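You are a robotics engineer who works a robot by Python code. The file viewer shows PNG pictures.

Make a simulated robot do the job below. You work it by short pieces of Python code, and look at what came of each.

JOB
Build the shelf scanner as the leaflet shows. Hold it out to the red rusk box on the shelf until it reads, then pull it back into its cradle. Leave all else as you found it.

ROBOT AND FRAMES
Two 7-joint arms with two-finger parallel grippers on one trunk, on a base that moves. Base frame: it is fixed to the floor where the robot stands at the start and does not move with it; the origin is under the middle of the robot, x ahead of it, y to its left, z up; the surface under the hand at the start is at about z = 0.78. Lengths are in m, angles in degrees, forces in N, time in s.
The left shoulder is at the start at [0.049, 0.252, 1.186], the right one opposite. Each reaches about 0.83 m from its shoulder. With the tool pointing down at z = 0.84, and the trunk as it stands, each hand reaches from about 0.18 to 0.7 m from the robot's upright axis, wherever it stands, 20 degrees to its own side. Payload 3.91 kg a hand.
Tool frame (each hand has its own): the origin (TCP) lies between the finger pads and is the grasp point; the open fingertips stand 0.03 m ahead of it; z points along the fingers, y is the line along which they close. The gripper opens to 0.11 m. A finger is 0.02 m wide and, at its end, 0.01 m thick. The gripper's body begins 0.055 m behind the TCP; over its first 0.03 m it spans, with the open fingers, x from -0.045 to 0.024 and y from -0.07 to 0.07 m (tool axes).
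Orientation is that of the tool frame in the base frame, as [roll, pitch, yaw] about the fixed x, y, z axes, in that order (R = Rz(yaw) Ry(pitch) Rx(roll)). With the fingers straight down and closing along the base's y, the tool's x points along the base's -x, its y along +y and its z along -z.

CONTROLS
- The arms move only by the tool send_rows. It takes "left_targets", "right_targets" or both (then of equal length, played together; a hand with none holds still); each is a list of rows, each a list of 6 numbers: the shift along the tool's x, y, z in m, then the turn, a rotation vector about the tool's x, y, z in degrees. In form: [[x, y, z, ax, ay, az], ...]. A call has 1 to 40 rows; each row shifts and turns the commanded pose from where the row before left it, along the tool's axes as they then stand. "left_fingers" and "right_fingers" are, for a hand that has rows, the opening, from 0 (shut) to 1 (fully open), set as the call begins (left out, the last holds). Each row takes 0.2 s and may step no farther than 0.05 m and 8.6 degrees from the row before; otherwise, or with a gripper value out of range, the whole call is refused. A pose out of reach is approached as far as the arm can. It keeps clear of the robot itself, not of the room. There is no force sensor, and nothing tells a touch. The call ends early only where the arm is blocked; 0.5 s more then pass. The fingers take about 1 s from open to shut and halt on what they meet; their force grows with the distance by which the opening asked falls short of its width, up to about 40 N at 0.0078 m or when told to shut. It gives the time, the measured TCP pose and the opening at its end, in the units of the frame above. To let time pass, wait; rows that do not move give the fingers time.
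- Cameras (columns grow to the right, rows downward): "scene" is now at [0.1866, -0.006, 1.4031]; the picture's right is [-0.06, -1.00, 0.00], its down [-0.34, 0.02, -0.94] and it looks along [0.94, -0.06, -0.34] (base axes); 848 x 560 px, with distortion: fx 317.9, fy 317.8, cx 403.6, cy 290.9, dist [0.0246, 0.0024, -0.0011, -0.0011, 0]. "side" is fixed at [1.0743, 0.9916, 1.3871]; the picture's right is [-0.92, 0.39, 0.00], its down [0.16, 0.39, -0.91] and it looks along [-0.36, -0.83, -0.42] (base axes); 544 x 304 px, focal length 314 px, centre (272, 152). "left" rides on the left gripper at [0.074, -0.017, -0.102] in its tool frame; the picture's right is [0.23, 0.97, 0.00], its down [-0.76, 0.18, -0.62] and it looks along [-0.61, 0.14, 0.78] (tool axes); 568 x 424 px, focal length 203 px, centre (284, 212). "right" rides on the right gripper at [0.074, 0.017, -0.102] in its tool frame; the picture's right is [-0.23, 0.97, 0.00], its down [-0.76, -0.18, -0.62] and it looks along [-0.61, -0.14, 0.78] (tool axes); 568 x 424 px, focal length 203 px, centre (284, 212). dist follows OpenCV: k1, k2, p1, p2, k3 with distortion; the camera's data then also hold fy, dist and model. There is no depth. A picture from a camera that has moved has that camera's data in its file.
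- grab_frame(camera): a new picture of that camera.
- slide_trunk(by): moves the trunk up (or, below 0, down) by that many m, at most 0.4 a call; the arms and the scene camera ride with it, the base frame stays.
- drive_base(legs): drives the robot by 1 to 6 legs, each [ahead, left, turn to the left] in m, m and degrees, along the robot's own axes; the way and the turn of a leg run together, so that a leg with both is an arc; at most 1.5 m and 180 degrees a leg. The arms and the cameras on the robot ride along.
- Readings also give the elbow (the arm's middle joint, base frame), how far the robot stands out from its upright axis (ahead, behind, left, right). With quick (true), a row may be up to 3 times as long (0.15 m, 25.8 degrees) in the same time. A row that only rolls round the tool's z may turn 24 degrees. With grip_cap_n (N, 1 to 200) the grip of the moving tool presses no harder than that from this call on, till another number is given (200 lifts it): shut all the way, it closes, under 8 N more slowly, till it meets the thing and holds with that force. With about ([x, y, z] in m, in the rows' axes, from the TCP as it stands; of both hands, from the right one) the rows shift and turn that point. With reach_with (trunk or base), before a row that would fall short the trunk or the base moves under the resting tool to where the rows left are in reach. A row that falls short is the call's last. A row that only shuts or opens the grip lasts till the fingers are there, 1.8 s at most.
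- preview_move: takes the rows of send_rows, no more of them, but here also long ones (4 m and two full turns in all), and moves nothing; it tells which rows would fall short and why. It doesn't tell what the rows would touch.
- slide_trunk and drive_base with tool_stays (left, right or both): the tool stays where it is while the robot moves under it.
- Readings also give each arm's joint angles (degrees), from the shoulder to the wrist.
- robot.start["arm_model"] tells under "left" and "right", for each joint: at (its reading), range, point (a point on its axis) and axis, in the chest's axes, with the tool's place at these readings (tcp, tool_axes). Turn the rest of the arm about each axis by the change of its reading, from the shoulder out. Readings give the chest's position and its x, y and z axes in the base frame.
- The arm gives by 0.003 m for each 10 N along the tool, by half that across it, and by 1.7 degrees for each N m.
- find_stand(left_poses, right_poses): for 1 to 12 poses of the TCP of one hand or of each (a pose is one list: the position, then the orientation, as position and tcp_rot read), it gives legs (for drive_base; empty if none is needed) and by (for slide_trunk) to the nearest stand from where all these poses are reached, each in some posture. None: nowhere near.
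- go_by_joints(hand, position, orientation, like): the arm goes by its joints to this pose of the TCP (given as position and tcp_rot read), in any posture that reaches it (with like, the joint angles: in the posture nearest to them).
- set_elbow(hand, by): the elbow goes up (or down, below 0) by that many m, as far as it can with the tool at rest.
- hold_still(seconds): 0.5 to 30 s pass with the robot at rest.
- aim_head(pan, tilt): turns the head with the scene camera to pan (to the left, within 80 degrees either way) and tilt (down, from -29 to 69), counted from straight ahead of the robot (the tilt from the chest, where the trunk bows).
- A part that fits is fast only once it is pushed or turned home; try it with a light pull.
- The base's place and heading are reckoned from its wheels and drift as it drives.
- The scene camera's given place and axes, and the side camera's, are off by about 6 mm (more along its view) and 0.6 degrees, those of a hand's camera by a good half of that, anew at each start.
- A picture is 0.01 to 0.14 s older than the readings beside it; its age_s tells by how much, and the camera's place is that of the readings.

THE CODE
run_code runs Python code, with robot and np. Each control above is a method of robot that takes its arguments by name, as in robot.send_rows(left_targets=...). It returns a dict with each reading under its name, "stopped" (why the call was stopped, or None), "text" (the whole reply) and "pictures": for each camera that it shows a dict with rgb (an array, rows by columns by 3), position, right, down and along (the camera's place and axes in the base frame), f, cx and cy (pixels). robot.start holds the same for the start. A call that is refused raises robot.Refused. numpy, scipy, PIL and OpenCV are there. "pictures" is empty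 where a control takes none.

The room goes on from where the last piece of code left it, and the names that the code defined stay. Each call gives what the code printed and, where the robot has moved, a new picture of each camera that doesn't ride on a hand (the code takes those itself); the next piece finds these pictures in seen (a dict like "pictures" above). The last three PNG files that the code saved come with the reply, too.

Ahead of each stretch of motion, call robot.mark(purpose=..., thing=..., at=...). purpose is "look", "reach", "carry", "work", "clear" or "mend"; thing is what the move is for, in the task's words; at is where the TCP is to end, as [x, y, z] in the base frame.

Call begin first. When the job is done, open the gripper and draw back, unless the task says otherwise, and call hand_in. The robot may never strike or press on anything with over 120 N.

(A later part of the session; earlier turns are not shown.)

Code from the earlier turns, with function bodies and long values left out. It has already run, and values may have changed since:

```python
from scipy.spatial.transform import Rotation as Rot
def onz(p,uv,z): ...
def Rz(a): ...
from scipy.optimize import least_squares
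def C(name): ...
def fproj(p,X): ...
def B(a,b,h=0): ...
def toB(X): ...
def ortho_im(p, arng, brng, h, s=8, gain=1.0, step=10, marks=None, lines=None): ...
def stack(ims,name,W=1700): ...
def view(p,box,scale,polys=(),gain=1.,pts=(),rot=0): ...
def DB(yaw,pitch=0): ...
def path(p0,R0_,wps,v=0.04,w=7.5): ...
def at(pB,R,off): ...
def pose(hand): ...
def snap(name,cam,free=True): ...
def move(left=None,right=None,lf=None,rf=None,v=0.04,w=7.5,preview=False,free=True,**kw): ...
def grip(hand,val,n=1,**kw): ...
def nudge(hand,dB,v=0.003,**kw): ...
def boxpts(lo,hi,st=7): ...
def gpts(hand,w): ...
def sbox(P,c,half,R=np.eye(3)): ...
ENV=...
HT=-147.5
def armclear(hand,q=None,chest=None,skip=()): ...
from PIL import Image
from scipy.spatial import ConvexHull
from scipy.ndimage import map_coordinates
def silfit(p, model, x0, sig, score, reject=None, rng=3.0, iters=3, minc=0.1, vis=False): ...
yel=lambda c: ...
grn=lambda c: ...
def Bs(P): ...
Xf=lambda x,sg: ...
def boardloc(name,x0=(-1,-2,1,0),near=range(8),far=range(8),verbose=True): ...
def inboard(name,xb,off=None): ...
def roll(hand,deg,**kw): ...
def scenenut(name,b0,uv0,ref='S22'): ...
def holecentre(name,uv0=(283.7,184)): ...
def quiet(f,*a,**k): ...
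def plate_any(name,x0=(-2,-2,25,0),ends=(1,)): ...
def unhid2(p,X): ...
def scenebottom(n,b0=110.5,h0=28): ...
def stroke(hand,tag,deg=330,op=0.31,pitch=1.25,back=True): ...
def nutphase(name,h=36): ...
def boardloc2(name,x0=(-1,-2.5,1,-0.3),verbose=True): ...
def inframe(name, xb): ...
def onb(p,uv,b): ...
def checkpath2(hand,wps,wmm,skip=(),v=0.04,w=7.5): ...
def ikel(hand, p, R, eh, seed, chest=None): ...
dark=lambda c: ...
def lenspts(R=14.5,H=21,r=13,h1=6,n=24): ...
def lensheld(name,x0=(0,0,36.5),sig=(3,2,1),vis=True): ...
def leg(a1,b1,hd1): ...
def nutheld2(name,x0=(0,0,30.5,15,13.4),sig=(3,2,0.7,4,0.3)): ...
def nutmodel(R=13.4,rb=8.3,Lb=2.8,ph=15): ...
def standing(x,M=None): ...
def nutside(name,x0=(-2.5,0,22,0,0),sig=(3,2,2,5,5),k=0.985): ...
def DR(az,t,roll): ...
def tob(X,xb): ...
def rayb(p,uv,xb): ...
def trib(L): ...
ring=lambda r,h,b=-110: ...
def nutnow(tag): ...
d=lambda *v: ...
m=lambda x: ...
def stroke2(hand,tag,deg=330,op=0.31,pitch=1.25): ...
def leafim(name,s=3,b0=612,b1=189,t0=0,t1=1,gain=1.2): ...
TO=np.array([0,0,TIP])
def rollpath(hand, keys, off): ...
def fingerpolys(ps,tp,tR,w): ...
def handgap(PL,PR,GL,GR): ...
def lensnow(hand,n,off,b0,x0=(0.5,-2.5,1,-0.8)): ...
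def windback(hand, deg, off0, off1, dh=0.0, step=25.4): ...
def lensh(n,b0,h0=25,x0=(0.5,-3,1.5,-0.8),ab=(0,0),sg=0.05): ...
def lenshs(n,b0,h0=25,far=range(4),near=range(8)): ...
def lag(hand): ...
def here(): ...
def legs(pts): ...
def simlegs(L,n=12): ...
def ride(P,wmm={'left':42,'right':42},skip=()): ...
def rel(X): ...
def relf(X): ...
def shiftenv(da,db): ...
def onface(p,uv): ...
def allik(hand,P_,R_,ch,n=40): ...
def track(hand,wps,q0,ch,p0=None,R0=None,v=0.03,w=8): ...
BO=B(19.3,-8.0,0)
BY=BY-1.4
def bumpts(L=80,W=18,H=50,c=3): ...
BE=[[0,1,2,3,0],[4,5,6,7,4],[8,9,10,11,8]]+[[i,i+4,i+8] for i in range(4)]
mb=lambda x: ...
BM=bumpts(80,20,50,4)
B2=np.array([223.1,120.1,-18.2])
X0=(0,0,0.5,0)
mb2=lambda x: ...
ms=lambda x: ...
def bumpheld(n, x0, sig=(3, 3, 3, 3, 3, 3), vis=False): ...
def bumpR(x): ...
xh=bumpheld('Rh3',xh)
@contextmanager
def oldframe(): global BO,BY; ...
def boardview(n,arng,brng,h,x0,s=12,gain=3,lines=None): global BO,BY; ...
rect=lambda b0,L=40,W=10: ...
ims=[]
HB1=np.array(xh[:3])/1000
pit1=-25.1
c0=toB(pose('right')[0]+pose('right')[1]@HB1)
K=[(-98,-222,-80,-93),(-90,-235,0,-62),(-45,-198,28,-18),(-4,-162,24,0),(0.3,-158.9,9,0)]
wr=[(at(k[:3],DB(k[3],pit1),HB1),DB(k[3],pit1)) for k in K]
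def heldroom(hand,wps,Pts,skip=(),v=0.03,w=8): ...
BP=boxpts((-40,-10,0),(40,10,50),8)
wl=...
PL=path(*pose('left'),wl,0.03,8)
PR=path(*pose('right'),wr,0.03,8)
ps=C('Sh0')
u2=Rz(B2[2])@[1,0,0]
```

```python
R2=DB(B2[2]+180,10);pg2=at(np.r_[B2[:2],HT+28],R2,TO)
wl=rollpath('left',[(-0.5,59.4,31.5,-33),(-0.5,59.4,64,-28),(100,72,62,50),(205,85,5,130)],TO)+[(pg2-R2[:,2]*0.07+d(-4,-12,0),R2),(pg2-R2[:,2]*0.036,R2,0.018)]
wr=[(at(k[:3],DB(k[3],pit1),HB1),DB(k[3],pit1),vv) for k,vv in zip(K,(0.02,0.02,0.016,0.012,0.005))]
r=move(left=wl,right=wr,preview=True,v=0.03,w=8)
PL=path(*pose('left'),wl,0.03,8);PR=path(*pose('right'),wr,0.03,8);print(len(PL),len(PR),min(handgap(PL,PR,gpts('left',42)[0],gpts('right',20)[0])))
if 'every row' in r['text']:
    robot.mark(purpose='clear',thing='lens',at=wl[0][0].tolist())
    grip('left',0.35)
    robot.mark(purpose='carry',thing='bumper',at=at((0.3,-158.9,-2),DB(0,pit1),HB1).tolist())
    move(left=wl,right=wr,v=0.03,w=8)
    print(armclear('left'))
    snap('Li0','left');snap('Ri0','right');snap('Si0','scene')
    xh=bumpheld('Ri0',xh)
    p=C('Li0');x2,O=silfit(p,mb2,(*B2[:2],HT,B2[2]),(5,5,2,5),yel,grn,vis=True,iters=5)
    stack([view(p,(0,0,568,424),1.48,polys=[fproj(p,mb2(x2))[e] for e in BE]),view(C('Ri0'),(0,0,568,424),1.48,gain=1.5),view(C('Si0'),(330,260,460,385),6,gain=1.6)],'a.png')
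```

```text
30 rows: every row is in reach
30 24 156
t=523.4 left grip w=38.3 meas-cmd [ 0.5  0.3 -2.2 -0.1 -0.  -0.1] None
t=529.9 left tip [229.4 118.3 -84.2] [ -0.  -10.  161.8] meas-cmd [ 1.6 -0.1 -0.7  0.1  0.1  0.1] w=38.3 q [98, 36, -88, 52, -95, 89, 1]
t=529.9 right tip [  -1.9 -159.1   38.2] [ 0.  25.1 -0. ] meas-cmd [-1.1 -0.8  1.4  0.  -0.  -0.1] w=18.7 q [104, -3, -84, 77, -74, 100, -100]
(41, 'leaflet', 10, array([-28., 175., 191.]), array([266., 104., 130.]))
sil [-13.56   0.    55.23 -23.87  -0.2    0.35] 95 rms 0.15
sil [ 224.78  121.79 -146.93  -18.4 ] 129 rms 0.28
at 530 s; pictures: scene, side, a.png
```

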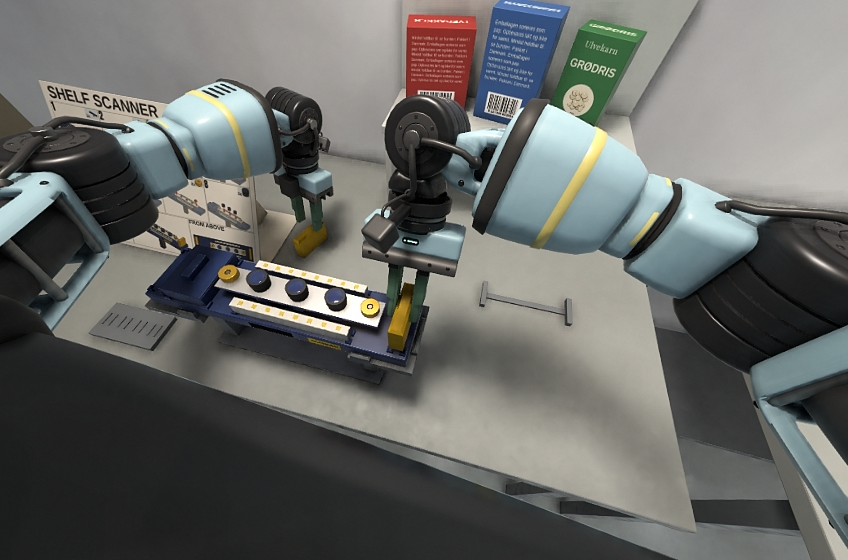

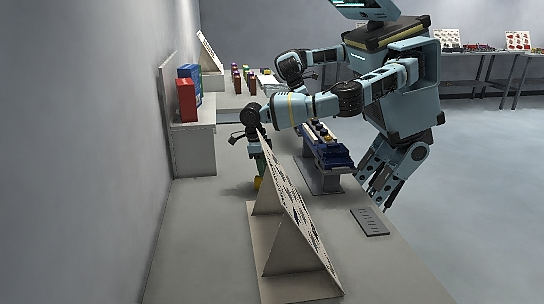

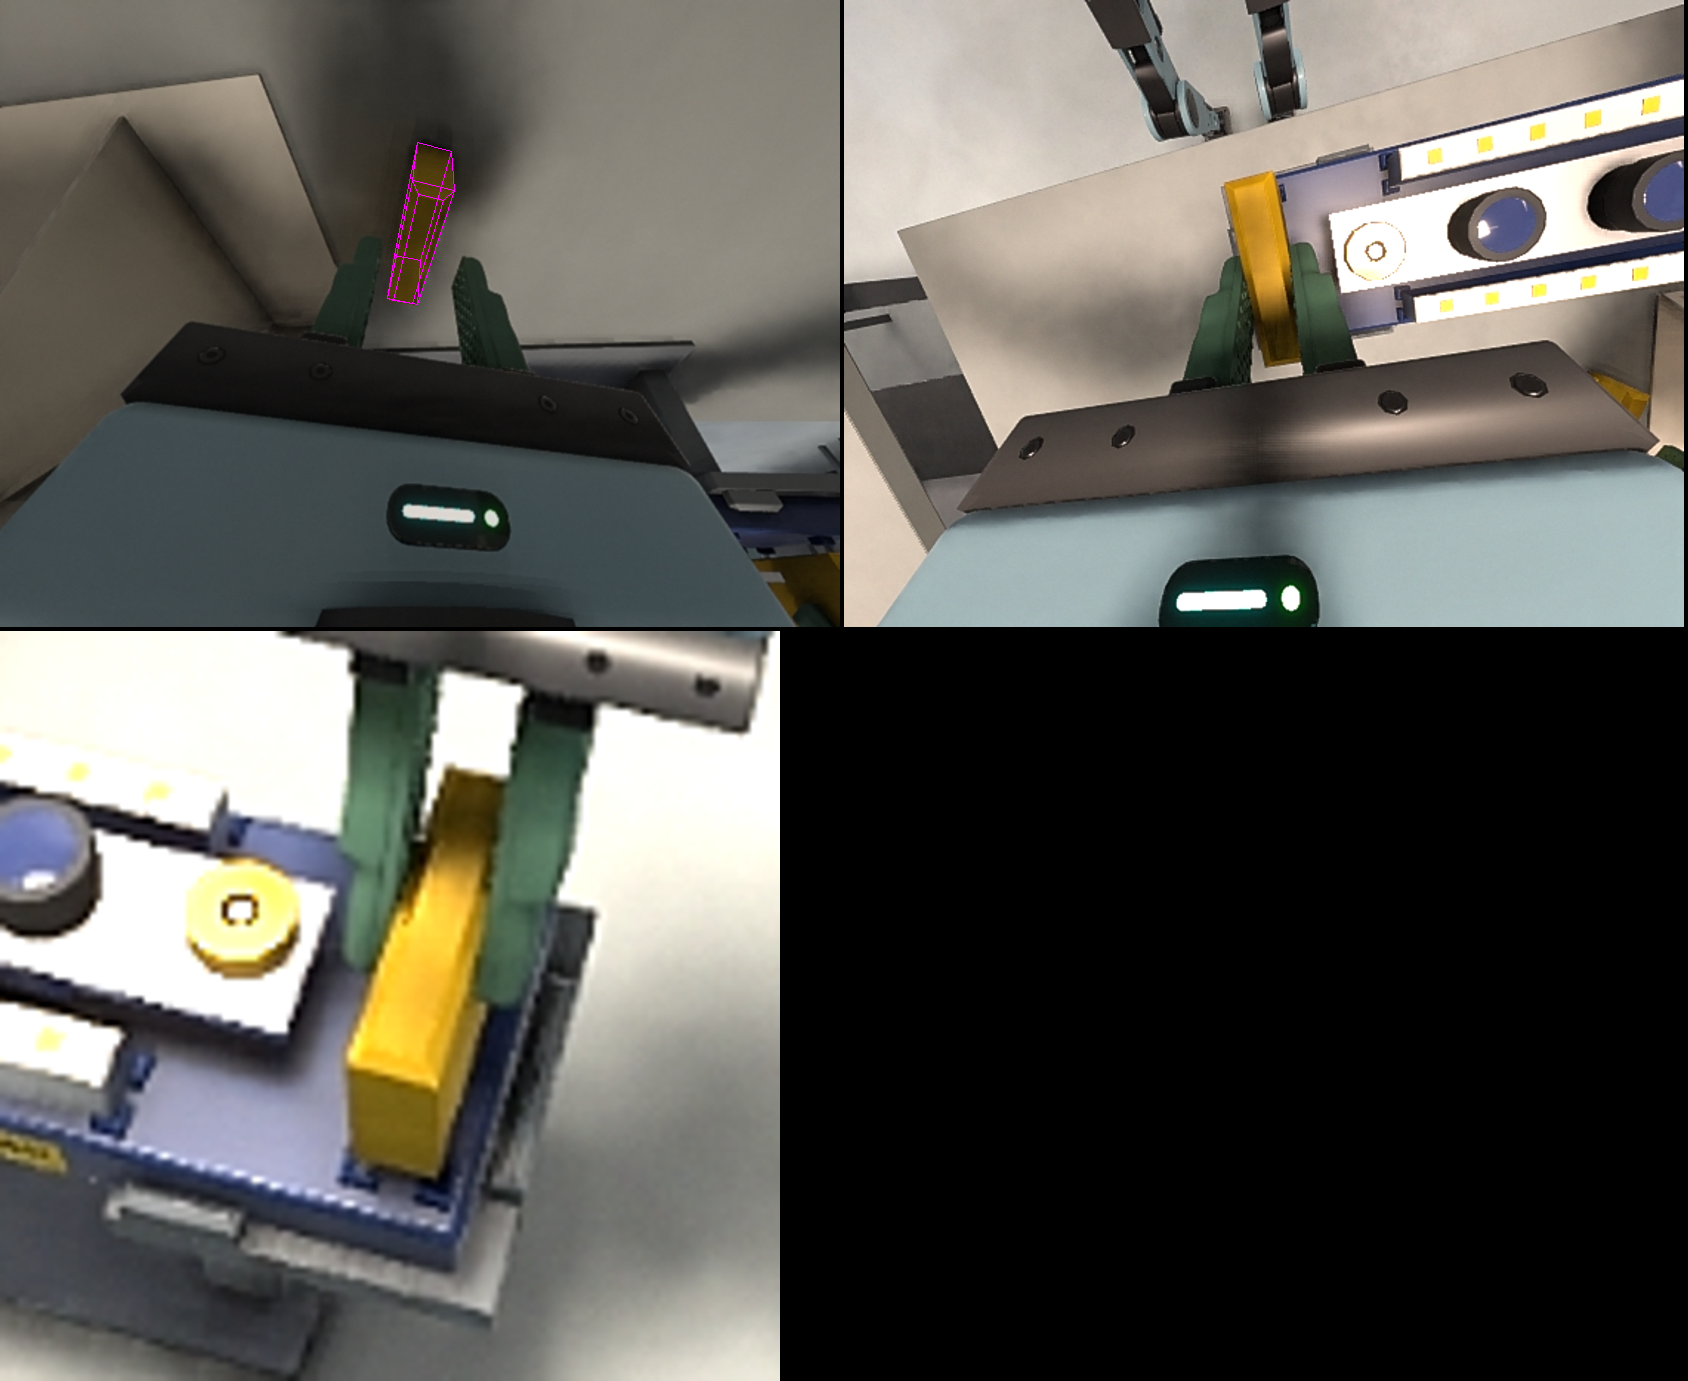

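```python
def silobs(p,model,x,score,reject,rng=2.5,minc=0.1):
    S=score(p['rgb'].astype(float));RJ=reject(p['rgb'].astype(float)).astype(float);uv=fproj(p,model(x));H=ConvexHull(uv).vertices;obs=[]
    for i,j in zip(H,np.roll(H,-1)):
        e=uv[j]-uv[i];L=np.linalg.norm(e);n=np.array([e[1],-e[0]])/L
        if (uv[i]-uv[H].mean(0))@n<0: n=-n
        k=max(1,int(round(L/2)))
        for t in (np.arange(k)+.5)/k:
            c=uv[i]+t*e;ss=np.linspace(-rng,rng,25);P=c+ss[:,None]*n
            if P.min()<1 or P[:,0].max()>S.shape[1]-1 or P[:,1].max()>S.shape[0]-1: continue
            if map_coordinates(RJ,[P[:,1]-.5,P[:,0]-.5],order=1).max()>0.3: continue
            pr=map_coordinates(S,[P[:,1]-.5,P[:,0]-.5],order=1);hi,lo=pr[:4].mean(),pr[-4:].mean()
            if hi-lo<minc or hi<0.35: continue
            obs.append((i,j,t,n,c+(-rng+np.trapezoid(np.clip((pr-lo)/(hi-lo),0,1),ss))*n))
    return [np.array([o[k] for o in obs]) for k in range(5)]
def bumpon(views,x0,sig=(4,4,4,3,2,1.5),out='a.png'):
    # views: (picture name, board pose); x = a,b,h, turn about a, b, h
    Rm=lambda x:Rot.from_euler('xyz',x[3:6],degrees=True).as_matrix()
    ms=[(C(n),(lambda x,xb=xb:Bs((BM@Rm(x).T+x[:3])@Rz(xb[3]).T+xb[:3]))) for n,xb in views];x=np.array(x0,float);x0=x.copy();sg=np.array(sig)[[0,1,2,5,4,3]]
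    for it in range(4):
        OB=[silobs(p,m,x,yel,grn) for p,m in ms]
        def res(x):
            r=[]
            for (p,m),(I,J,Tt,N,O) in zip(ms,OB): uv=fproj(p,m(x));r.append(((uv[I]+(uv[J]-uv[I])*Tt[:,None]-O)*N).sum(1)/0.3)
            return np.r_[np.concatenate(r),(x-x0)/sg]
        s_=least_squares(res,x,loss='soft_l1');x=s_.x
    print('bumper',np.round(x,2),[len(o[0]) for o in OB],'rms %.2f'%(np.sqrt(np.mean(s_.fun[:-6]**2))*.3))
    ims=[]
    for (p,m),o in zip(ms,OB):
        uv=fproj(p,m(x));lo=uv.min(0).astype(int)-14;hi=uv.max(0).astype(int)+14
        ims.append(view(p,(*lo,*hi),min(800/(hi-lo)),polys=[uv[e] for e in BE],gain=1.6))
    stack(ims,out);return x
xb=boardloc2('Ri0',X0);xs=boardloc('Si0',(0.9,2.3,-1,0))
p=C('Ri0');tp,tR=p['tcp'];c=tob(tp+tR@np.array(xh[:3])/1000,xb);print(np.round(c,2))
xB=bumpon([('Ri0',xb),('Si0',xs)],(*c,0,0,0))
```

```text
Ri0 board [ 0.14  0.2  -0.17  0.06] [0, 1, 2, 3, 4] [0, 1, 2, 3, 4] med 0.21
Si0 board [ 0.99  1.55 -1.12 -0.1 ] 8 8 med 0.06
[  -1.3  -159.49    9.15]
bumper [  -1.18 -159.64    9.17   -0.49    1.03   -0.32] [99, 44] rms 0.29
at 530 s; pictures: a.png
```

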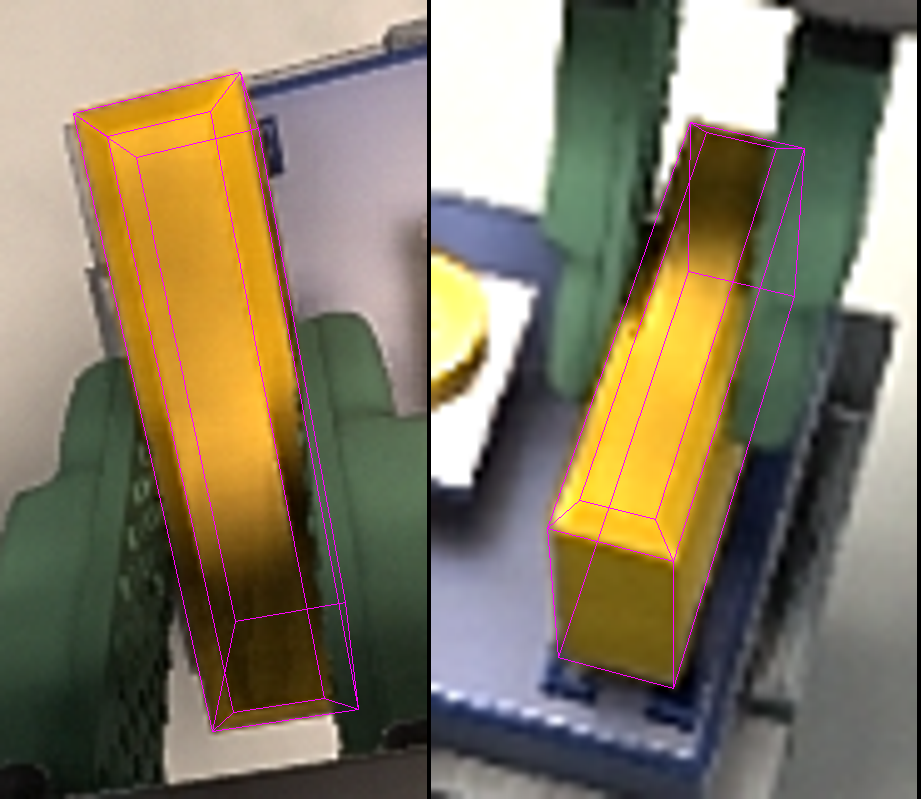

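```python
HB1=np.array(xh[:3])/1000
B2=np.array([x2[0],x2[1],x2[3]]);R2=DB(B2[2]+180,10);pg2=at(np.r_[B2[:2],HT+29],R2,TO)
def heldto(hand,off,dB,rot=(0,0,0)):
    p0,R0_=pose(hand);R=Rot.from_rotvec(Rz(BY)@np.radians(rot)).as_matrix()@R0_;return p0+R0_@off+d(*dB)-R@off,R
robot.mark(purpose='reach',thing='bumper',at=pg2.tolist())
move(left=[(pg2-R2[:,2]*0.018,R2,0.01),(pg2,R2,0.009)],right=[(*heldto('right',HB1,(1.1,0.5,-5.2),(0.2,-0.5,0.3)),0.0014)])
snap('Li1','left');snap('Ri1','right');snap('Si1','scene')
def seatnow(h,s_,x0,**kw):
    xb=boardloc2(h,X0,verbose=False);xs=boardloc(s_,(0.9,2,-1,0),verbose=False,**kw);return bumpon([(h,xb),(s_,xs)],x0)
xB=seatnow('Ri1','Si1',(0,-159,4,0,0,0))
p=C('Li1');tp,tR=p['tcp'];o=(B(*B2[:2],HT)-tp)@tR*1000;upT=tR[2];pit=np.degrees(np.arctan2(-upT[0],-upT[2]));print(o,pit)
xh2=bumpheld('Li1',(*o,pit,0,0),(3,3,1,0.3,2,0.3),vis=True);Image.open('/tmp/a.png').save('b.png')
```

```text
t=531.3 left tip [ 224.7  121.8 -118.5] [ -0.  -10.  161.6] meas-cmd [-0.1  0.1  0.1  0.1  0.1 -0.1] w=38.3 q [95, 35, -88, 51, -96, 86, 0]
t=531.3 right tip [  -1.  -158.9   33.3] [ 0.2 24.6  0.3] meas-cmd [ 0.1 -0.4  1.4 -0.   0.1 -0.2] w=18.7 q [103, -3, -84, 77, -75, 100, -100]
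bumper [   0.02 -159.24    3.82   -0.26    0.38   -0.15] [101, 43] rms 0.27
[ 5.1709  0.0525 57.5637] 10.03862759776746
sil [ 6.06  0.15 56.62  9.97  0.34 -0.64] 151 rms 0.29
at 531 s; pictures: scene, side, a.png, a.png, b.png
```

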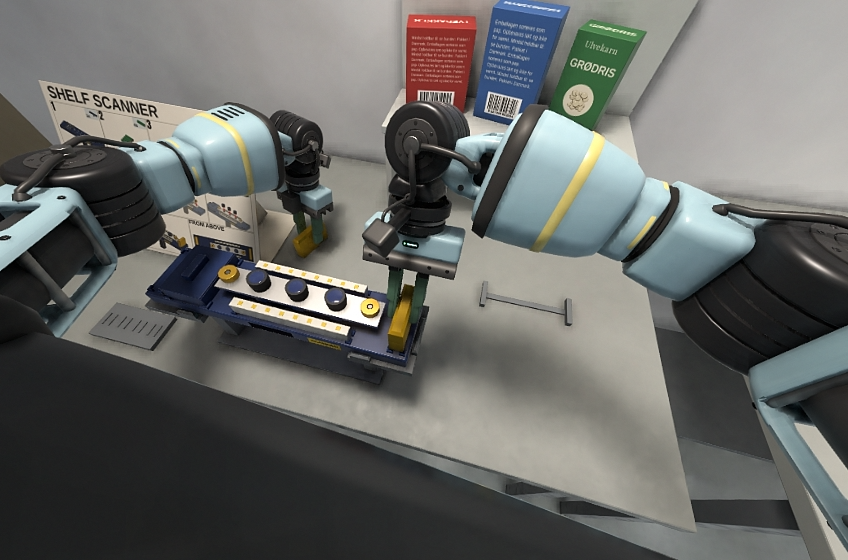

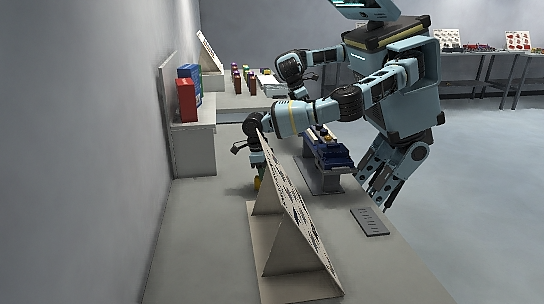

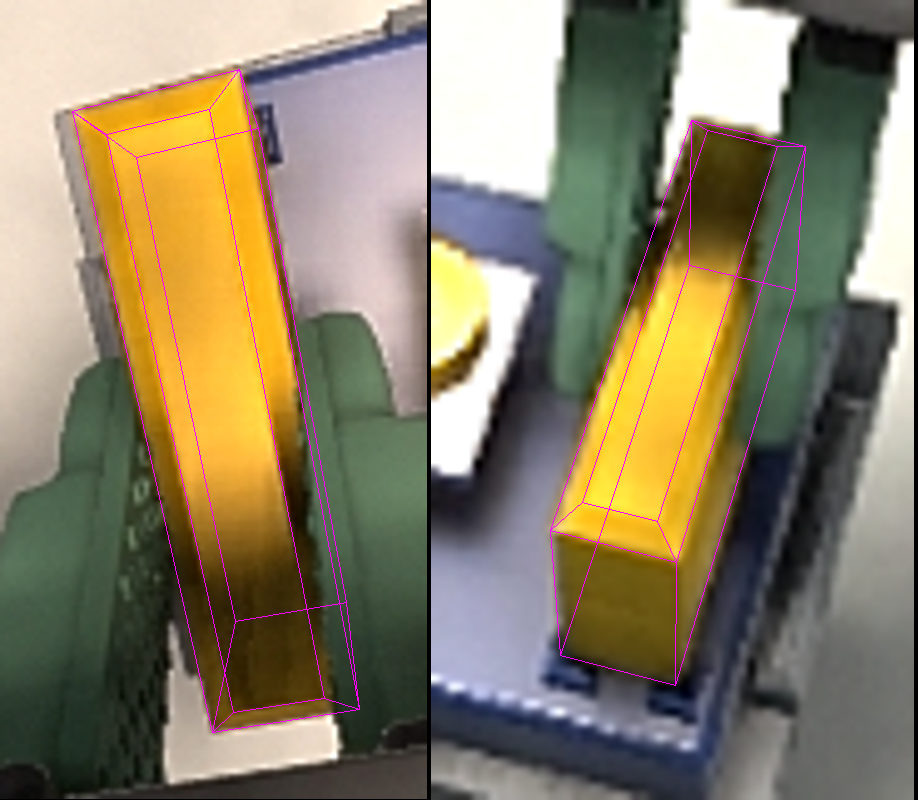

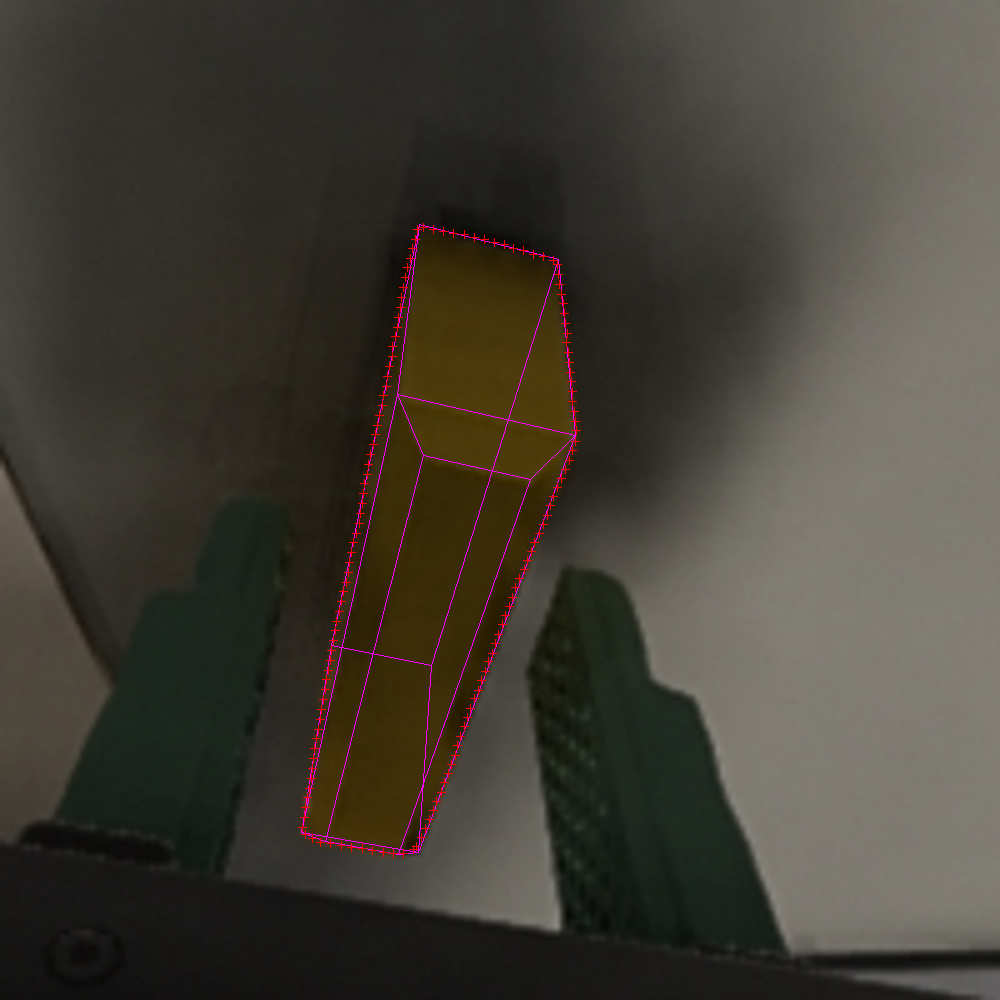

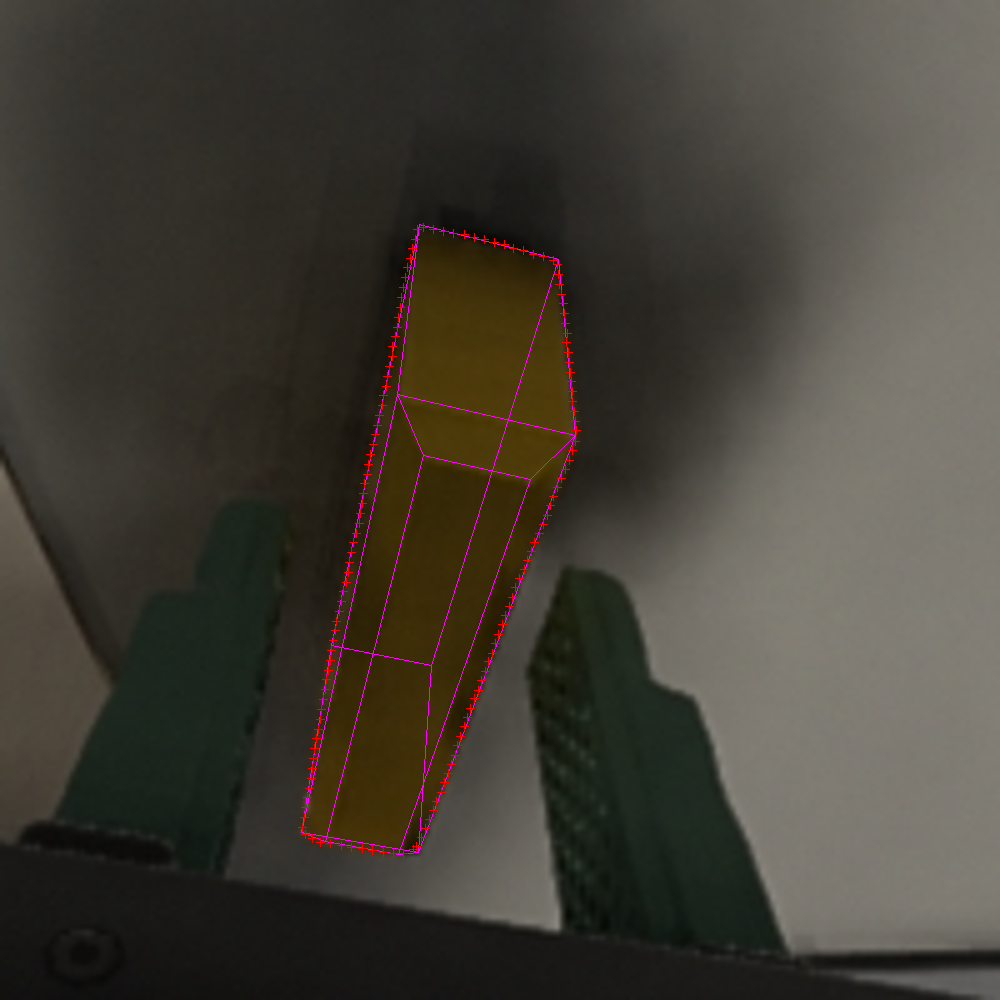

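```python
robot.mark(purpose='carry',thing='bumper',at=heldto('right',HB1,(0,0,-6))[0].tolist())
move(left=[pose('left')],lf=0.0,right=[(*heldto('right',HB1,(0.1,0.25,-7.5)),0.0015)],free=False)
snap('Li2','left',False);snap('Ri2','right',False);snap('Si2','scene')
xB=seatnow('Ri2','Si2',(0,-159,-1,0,0,0))
xh2=bumpheld('Li2',xh2,(3,3,1,0.3,2,0.3))
```

```text
t=533.1 left tip [ 224.7  121.8 -118.5] [ -0.  -10.  161.6] meas-cmd [ 0.4  0.9  0.1  0.1  0.1 -0. ] w=18.7 q [95, 35, -88, 50, -96, 86, -1]
t=533.1 right tip [  -0.9 -158.6   25.8] [ 0.2 24.6  0.3] meas-cmd [-0.2 -1.3  5.5 -0.2  0.3 -0. ] w=18.7 q [103, -3, -84, 77, -75, 100, -101]
bumper [  -0.54 -160.25    0.66   -0.43    0.05   -0.15] [99, 42] rms 0.26
sil [ 6.03 -0.41 56.61  9.84  0.   -0.22] 98 rms 0.2
at 533 s; pictures: scene, side, a.png
```

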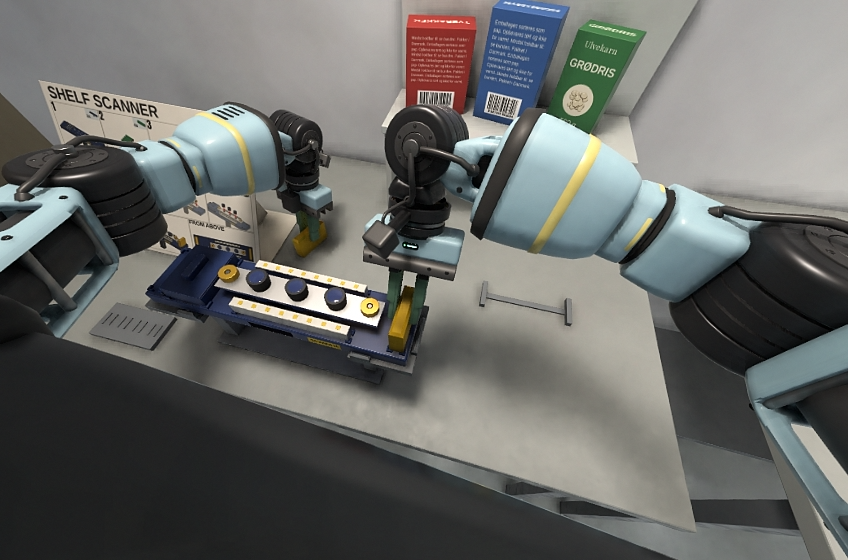

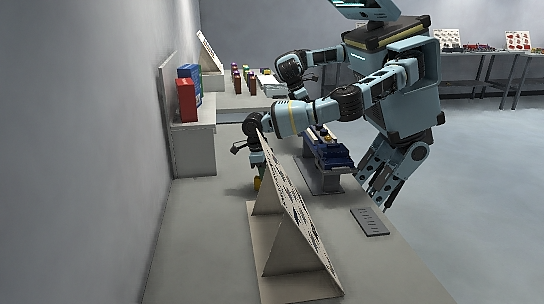

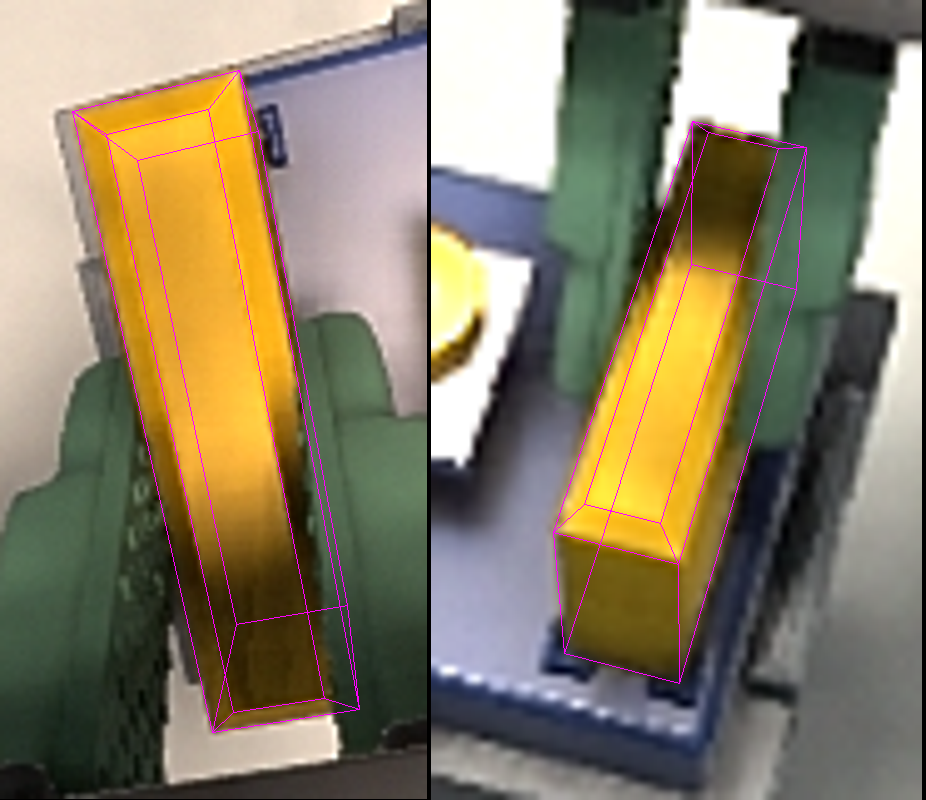

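```python
def sceneview(n,arng,brng,h,s=12,gain=2,lines=None,**kw):
    global BO,BY
    xb=boardloc(n,(0.9,2,-1,0),**kw);p=C(n);k=(BO,BY);BO=B(*xb[:3]);BY=BY+xb[3]
    try: return ortho_im(p,arng,brng,h,s=s,gain=gain,step=0,lines=lines)
    finally: BO,BY=k
ims=[sceneview(n,(-55,-25),(-180,-140),1.7,s=13,gain=2,lines=rect(-158.9)) for n in('Sh0','Si1','Si2')]
ims+=[boardview(n,(-55,-25),(-180,-140),1.7,X0,s=13,gain=1.6,lines=rect(-158.9)) for n in('Ri0','Ri1','Ri2')]
stack(ims,'a.png')
```

```text
Sh0 board [ 0.91  2.35 -0.96 -0.12] 8 8 med 0.06
Si1 board [ 0.93  1.63 -1.1  -0.1 ] 8 8 med 0.06
Si2 board [ 1.27  1.94 -1.12  0.01] 8 8 med 0.05
Ri0 board [ 0.14  0.2  -0.17  0.06] [0, 1, 2, 3, 4] [0, 1, 2, 3, 4] med 0.21
Ri1 board [-0.21  0.35  0.74  0.25] [0, 1, 2, 3] [0, 1, 2, 3, 4] med 0.18
Ri2 board [0.18 0.2  1.58 0.31] [0, 1, 2, 3] [0, 1, 2, 3] med 0.19
at 533 s; pictures: a.png
```

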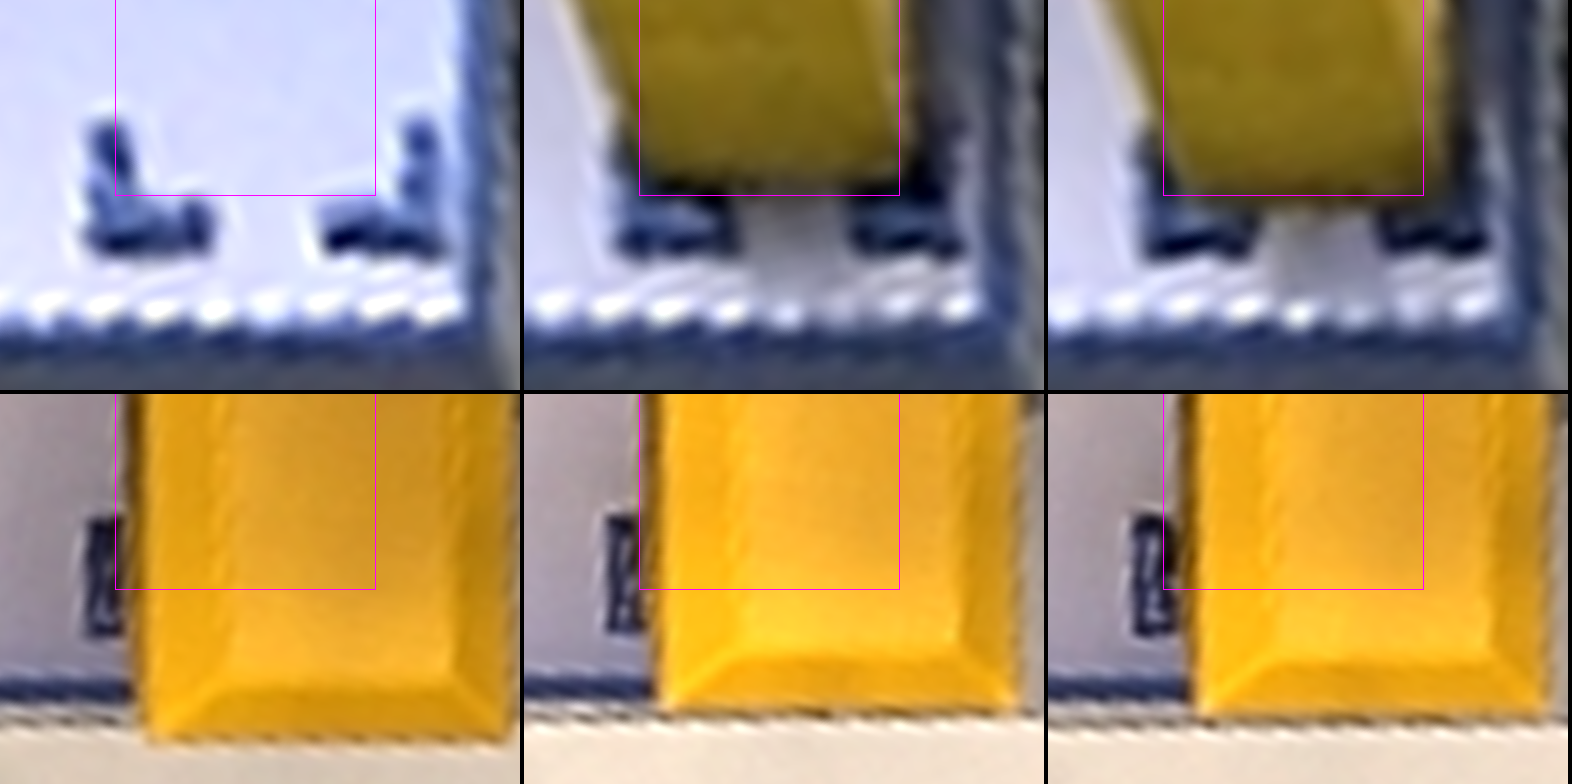

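```python
robot.mark(purpose='work',thing='bumper',at=heldto('right',HB1,(0,0,-6))[0].tolist())
nudge('right',(0,-0.8,-6.5),0.002,free=False)
snap('Ri3','right',False);snap('Si3','scene')
xB=seatnow('Ri3','Si3',(0,-160,-1,0,0,0));xh=bumpheld('Ri3',xh)
```

```text
t=534.1 right tip [  -0.9 -159.4   19.3] [ 0.2 24.6  0.3] meas-cmd [ 0.3 -0.9 11.3 -0.1  0.4 -0.2] w=18.7 q [103, -3, -84, 76, -75, 100, -101]
bumper [  -0.57 -160.25    0.71   -0.39    0.38   -0.1 ] [96, 43] rms 0.26
sil [-12.9   -0.    54.92 -23.32  -0.26   0.45] 96 rms 0.19
at 534 s; pictures: scene, side, a.png
```

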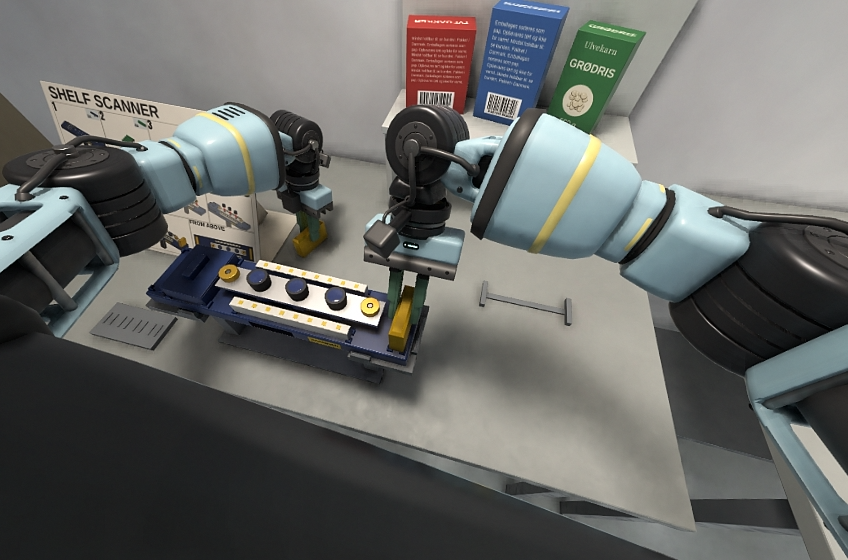

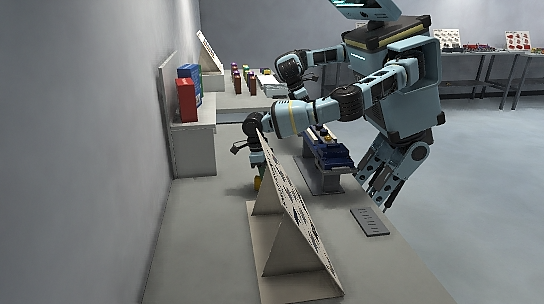

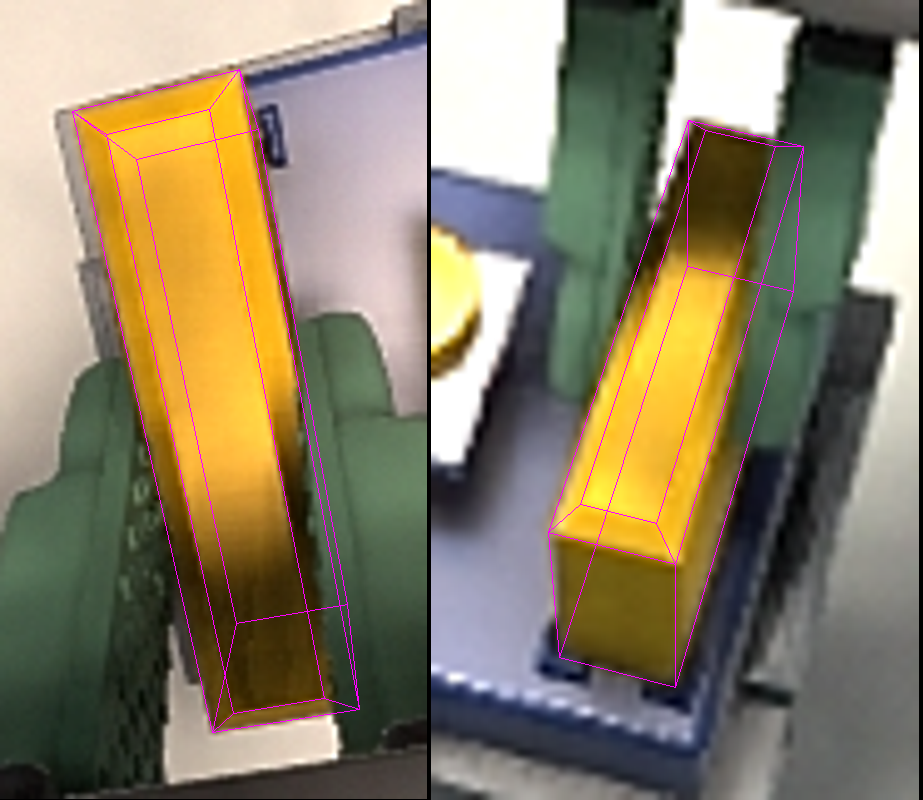

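```python
nudge('right',(0,-0.3,-4.7),0.002,free=False)
snap('Ri4','right',False);snap('Si4','scene')
xB=seatnow('Ri4','Si4',(0,-160,0,0,0,0));xh=bumpheld('Ri4',xh)
```

```text
t=534.9 right tip [  -0.9 -159.7   14.6] [ 0.2 24.6  0.3] meas-cmd [ 0.6 -0.3 16.2 -0.   0.3 -0.1] w=18.7 q [103, -3, -84, 76, -75, 100, -101]
bumper [  -0.49 -160.21    0.71   -0.29   -0.     -0.08] [98, 42] rms 0.27
sil [-12.84  -0.05  54.85 -23.28  -0.27   0.54] 96 rms 0.19
at 535 s; pictures: scene, side, a.png
```

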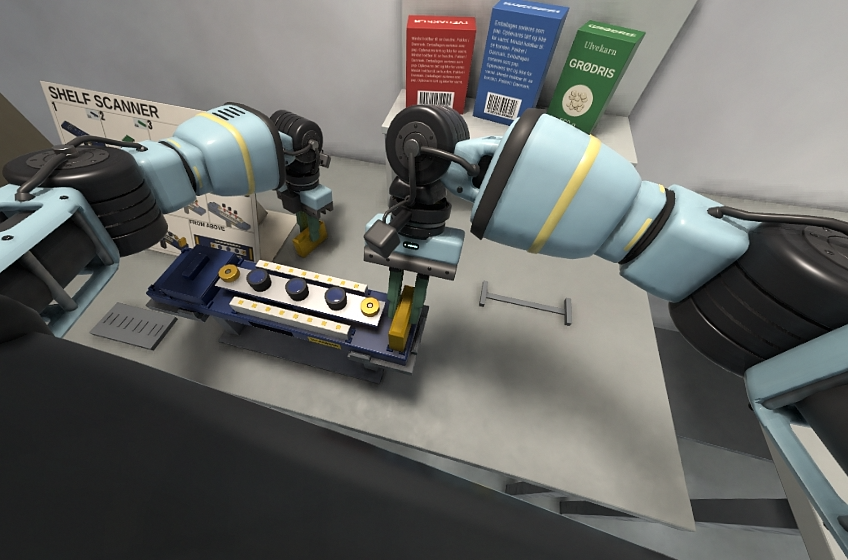

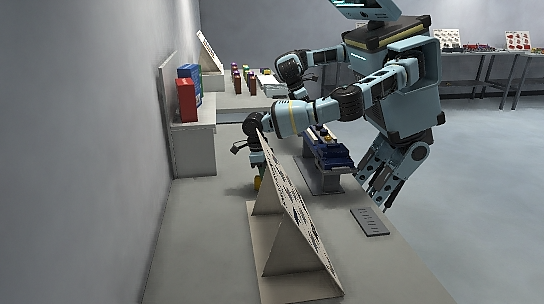

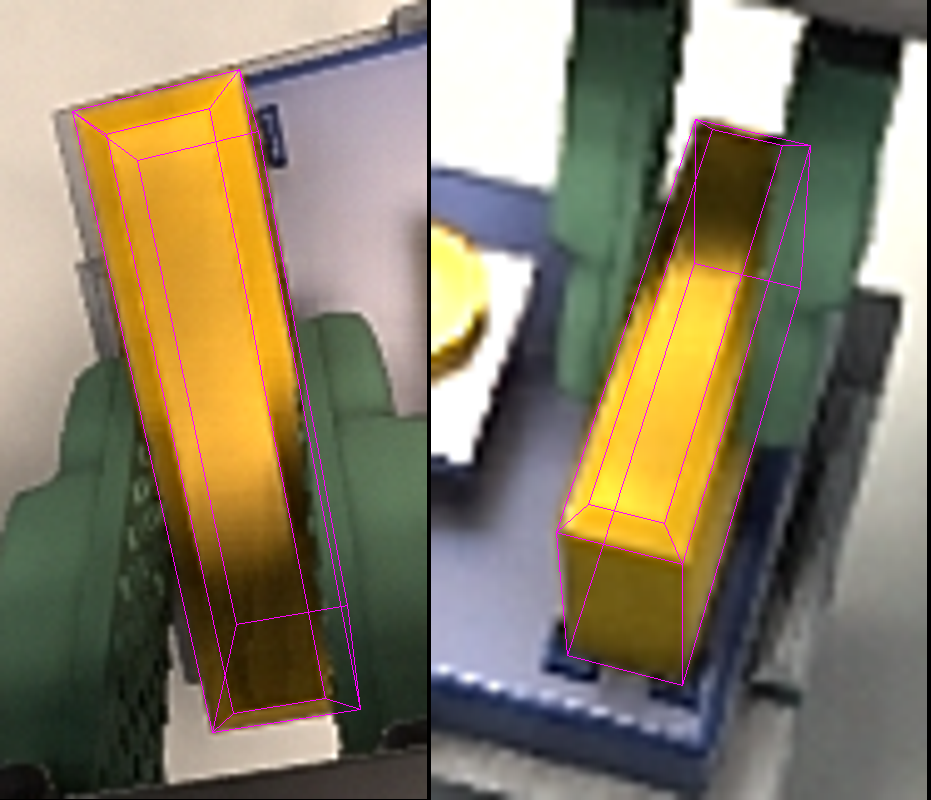

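```python
ENV.pop('bump2');ENV['bumpR']=(np.array([-0.5,-160.2,25.]),np.array([40,10,25.]),np.eye(3))
HB2=np.array(xh2[:3])/1000
c0=toB(pose('left')[0]+pose('left')[1]@HB2);print(c0)
K=[(228,108,-100,161.6),(200,80,-15,163),(120,95,50,170),(35,185,62,177),(0,222,42,180),(-0.4,223.6,9,180)]
wl=[(at(k[:3],DB(k[3],10),HB2),DB(k[3],10)) for k in K];wl[-1]+=(0.009,)
checkpath2('left',wl,20,v=0.03,w=8);print(heldroom('left',wl,BP@bumpR(xh2).T+xh2[:3]))
nudge('right',(0,0,15.2),0.012,free=False)
p0,R0=pose('right')
wr=[(p0-R0[:,2]*0.03+d(0,0,10),R0,0.02),(at((10,-270,85),DB(20,-12),TO),DB(20,-12)),(at((-60,-420,85),DB(45),TO),DB(45))]
checkpath2('right',wr,30,v=0.03,w=8)
r=move(left=wl,right=wr,preview=True,v=0.03,w=8)
```

```text
[ 225.9197  121.8585 -146.7348]
least room 12.6 cells tip row 20 of 21 [35, 34, 36, 41, 51, 62, 66, 73, 88, 83, 75, 68, 62, 56, 52, 43, 40, 36, 29, 20, 12]
[(65, 'leaflet'), (66, 'leaflet'), (70, 'leaflet'), (77, 'leaflet'), (84, 'leaflet'), (91, 'leaflet'), (91, 'board'), (73, 'board'), (57, 'barF'), (45, 'barF'), (37, 'cells'), (33, 'cells'), (23, 'rib'), (25, 'rib'), (25, 'rib'), (25, 'rib'), (21, 'cells'), (16, 'cells'), (11, 'cells'), (11, 'cells'), (4, 'guides')]
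t=535.8 right tip [  -0.9 -159.7   29.8] [ 0.2 24.6  0.3] meas-cmd [ 0.5 -0.2  1.1 -0.1  0.2 -0. ] w=18.7 q [103, -3, -84, 77, -75, 99, -100]
least room 4.5 bumpR tip row 0 of 12 [4, 9, 17, 28, 53, 78, 99, 99, 99, 99, 99, 99]
21 rows: every row is in reach
at 536 s; pictures: scene, side
```

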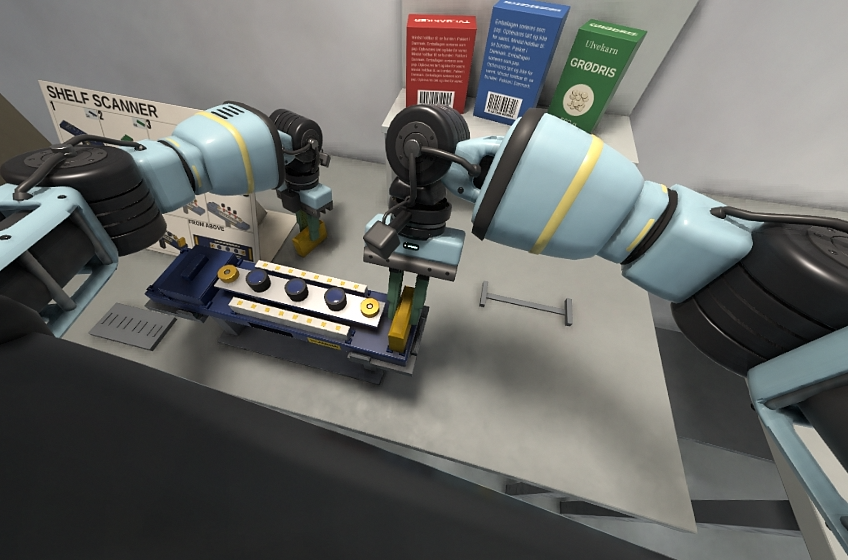

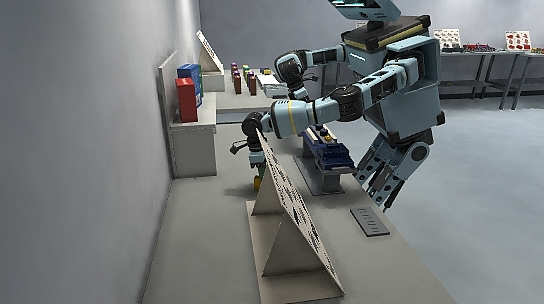

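```python
wr=[(p0-R0[:,2]*0.035+d(0,0,12),R0,0.016),(at((10,-270,88),DB(20,-12),TO),DB(20,-12),0.025),(at((-60,-420,85),DB(45),TO),DB(45),0.022)]
robot.mark(purpose='clear',thing='bumper',at=wr[-1][0].tolist())
grip('right',0.28)
robot.mark(purpose='carry',thing='bumper',at=at((-0.4,223.6,0),DB(180,10),HB2).tolist())
move(left=wl,right=wr,v=0.03,w=8)
snap('Lj0','left');snap('Rj0','right');snap('Sj0','scene')
xh2=bumpheld('Lj0',xh2,(3,3,2,2,2,0.5))
stack([view(C('Lj0'),(0,0,568,424),1.48,gain=1.3),view(C('Rj0'),(0,0,568,424),1.48,gain=1.3),view(C('Sj0'),(120,200,440,385),5,gain=1.4)],'a.png')
```

```text
t=536.5 right grip w=30.7 meas-cmd [-0.   0.2  1.2  0.1 -0.3 -0.1] None
t=541.6 left tip [ -1.5 223.4  37.1] [ -0. -10. 180.] meas-cmd [ 0.1  0.9 -1.7  0.2  0.1 -0.3] w=18.7 q [104, 86, -82, 112, -86, 99, 29]
t=541.6 right tip [ -59.9 -420.4   85.1] [-0. -0. 45.] meas-cmd [ 0.2 -2.9  1.1  0.2 -0.2  0.1] w=30.7 q [111, 49, -78, 138, -82, 98, -138]
sil [ 5.97 -1.28 56.51  8.73 -0.93  1.43] 97 rms 0.25
at 542 s; pictures: scene, side, a.png
```

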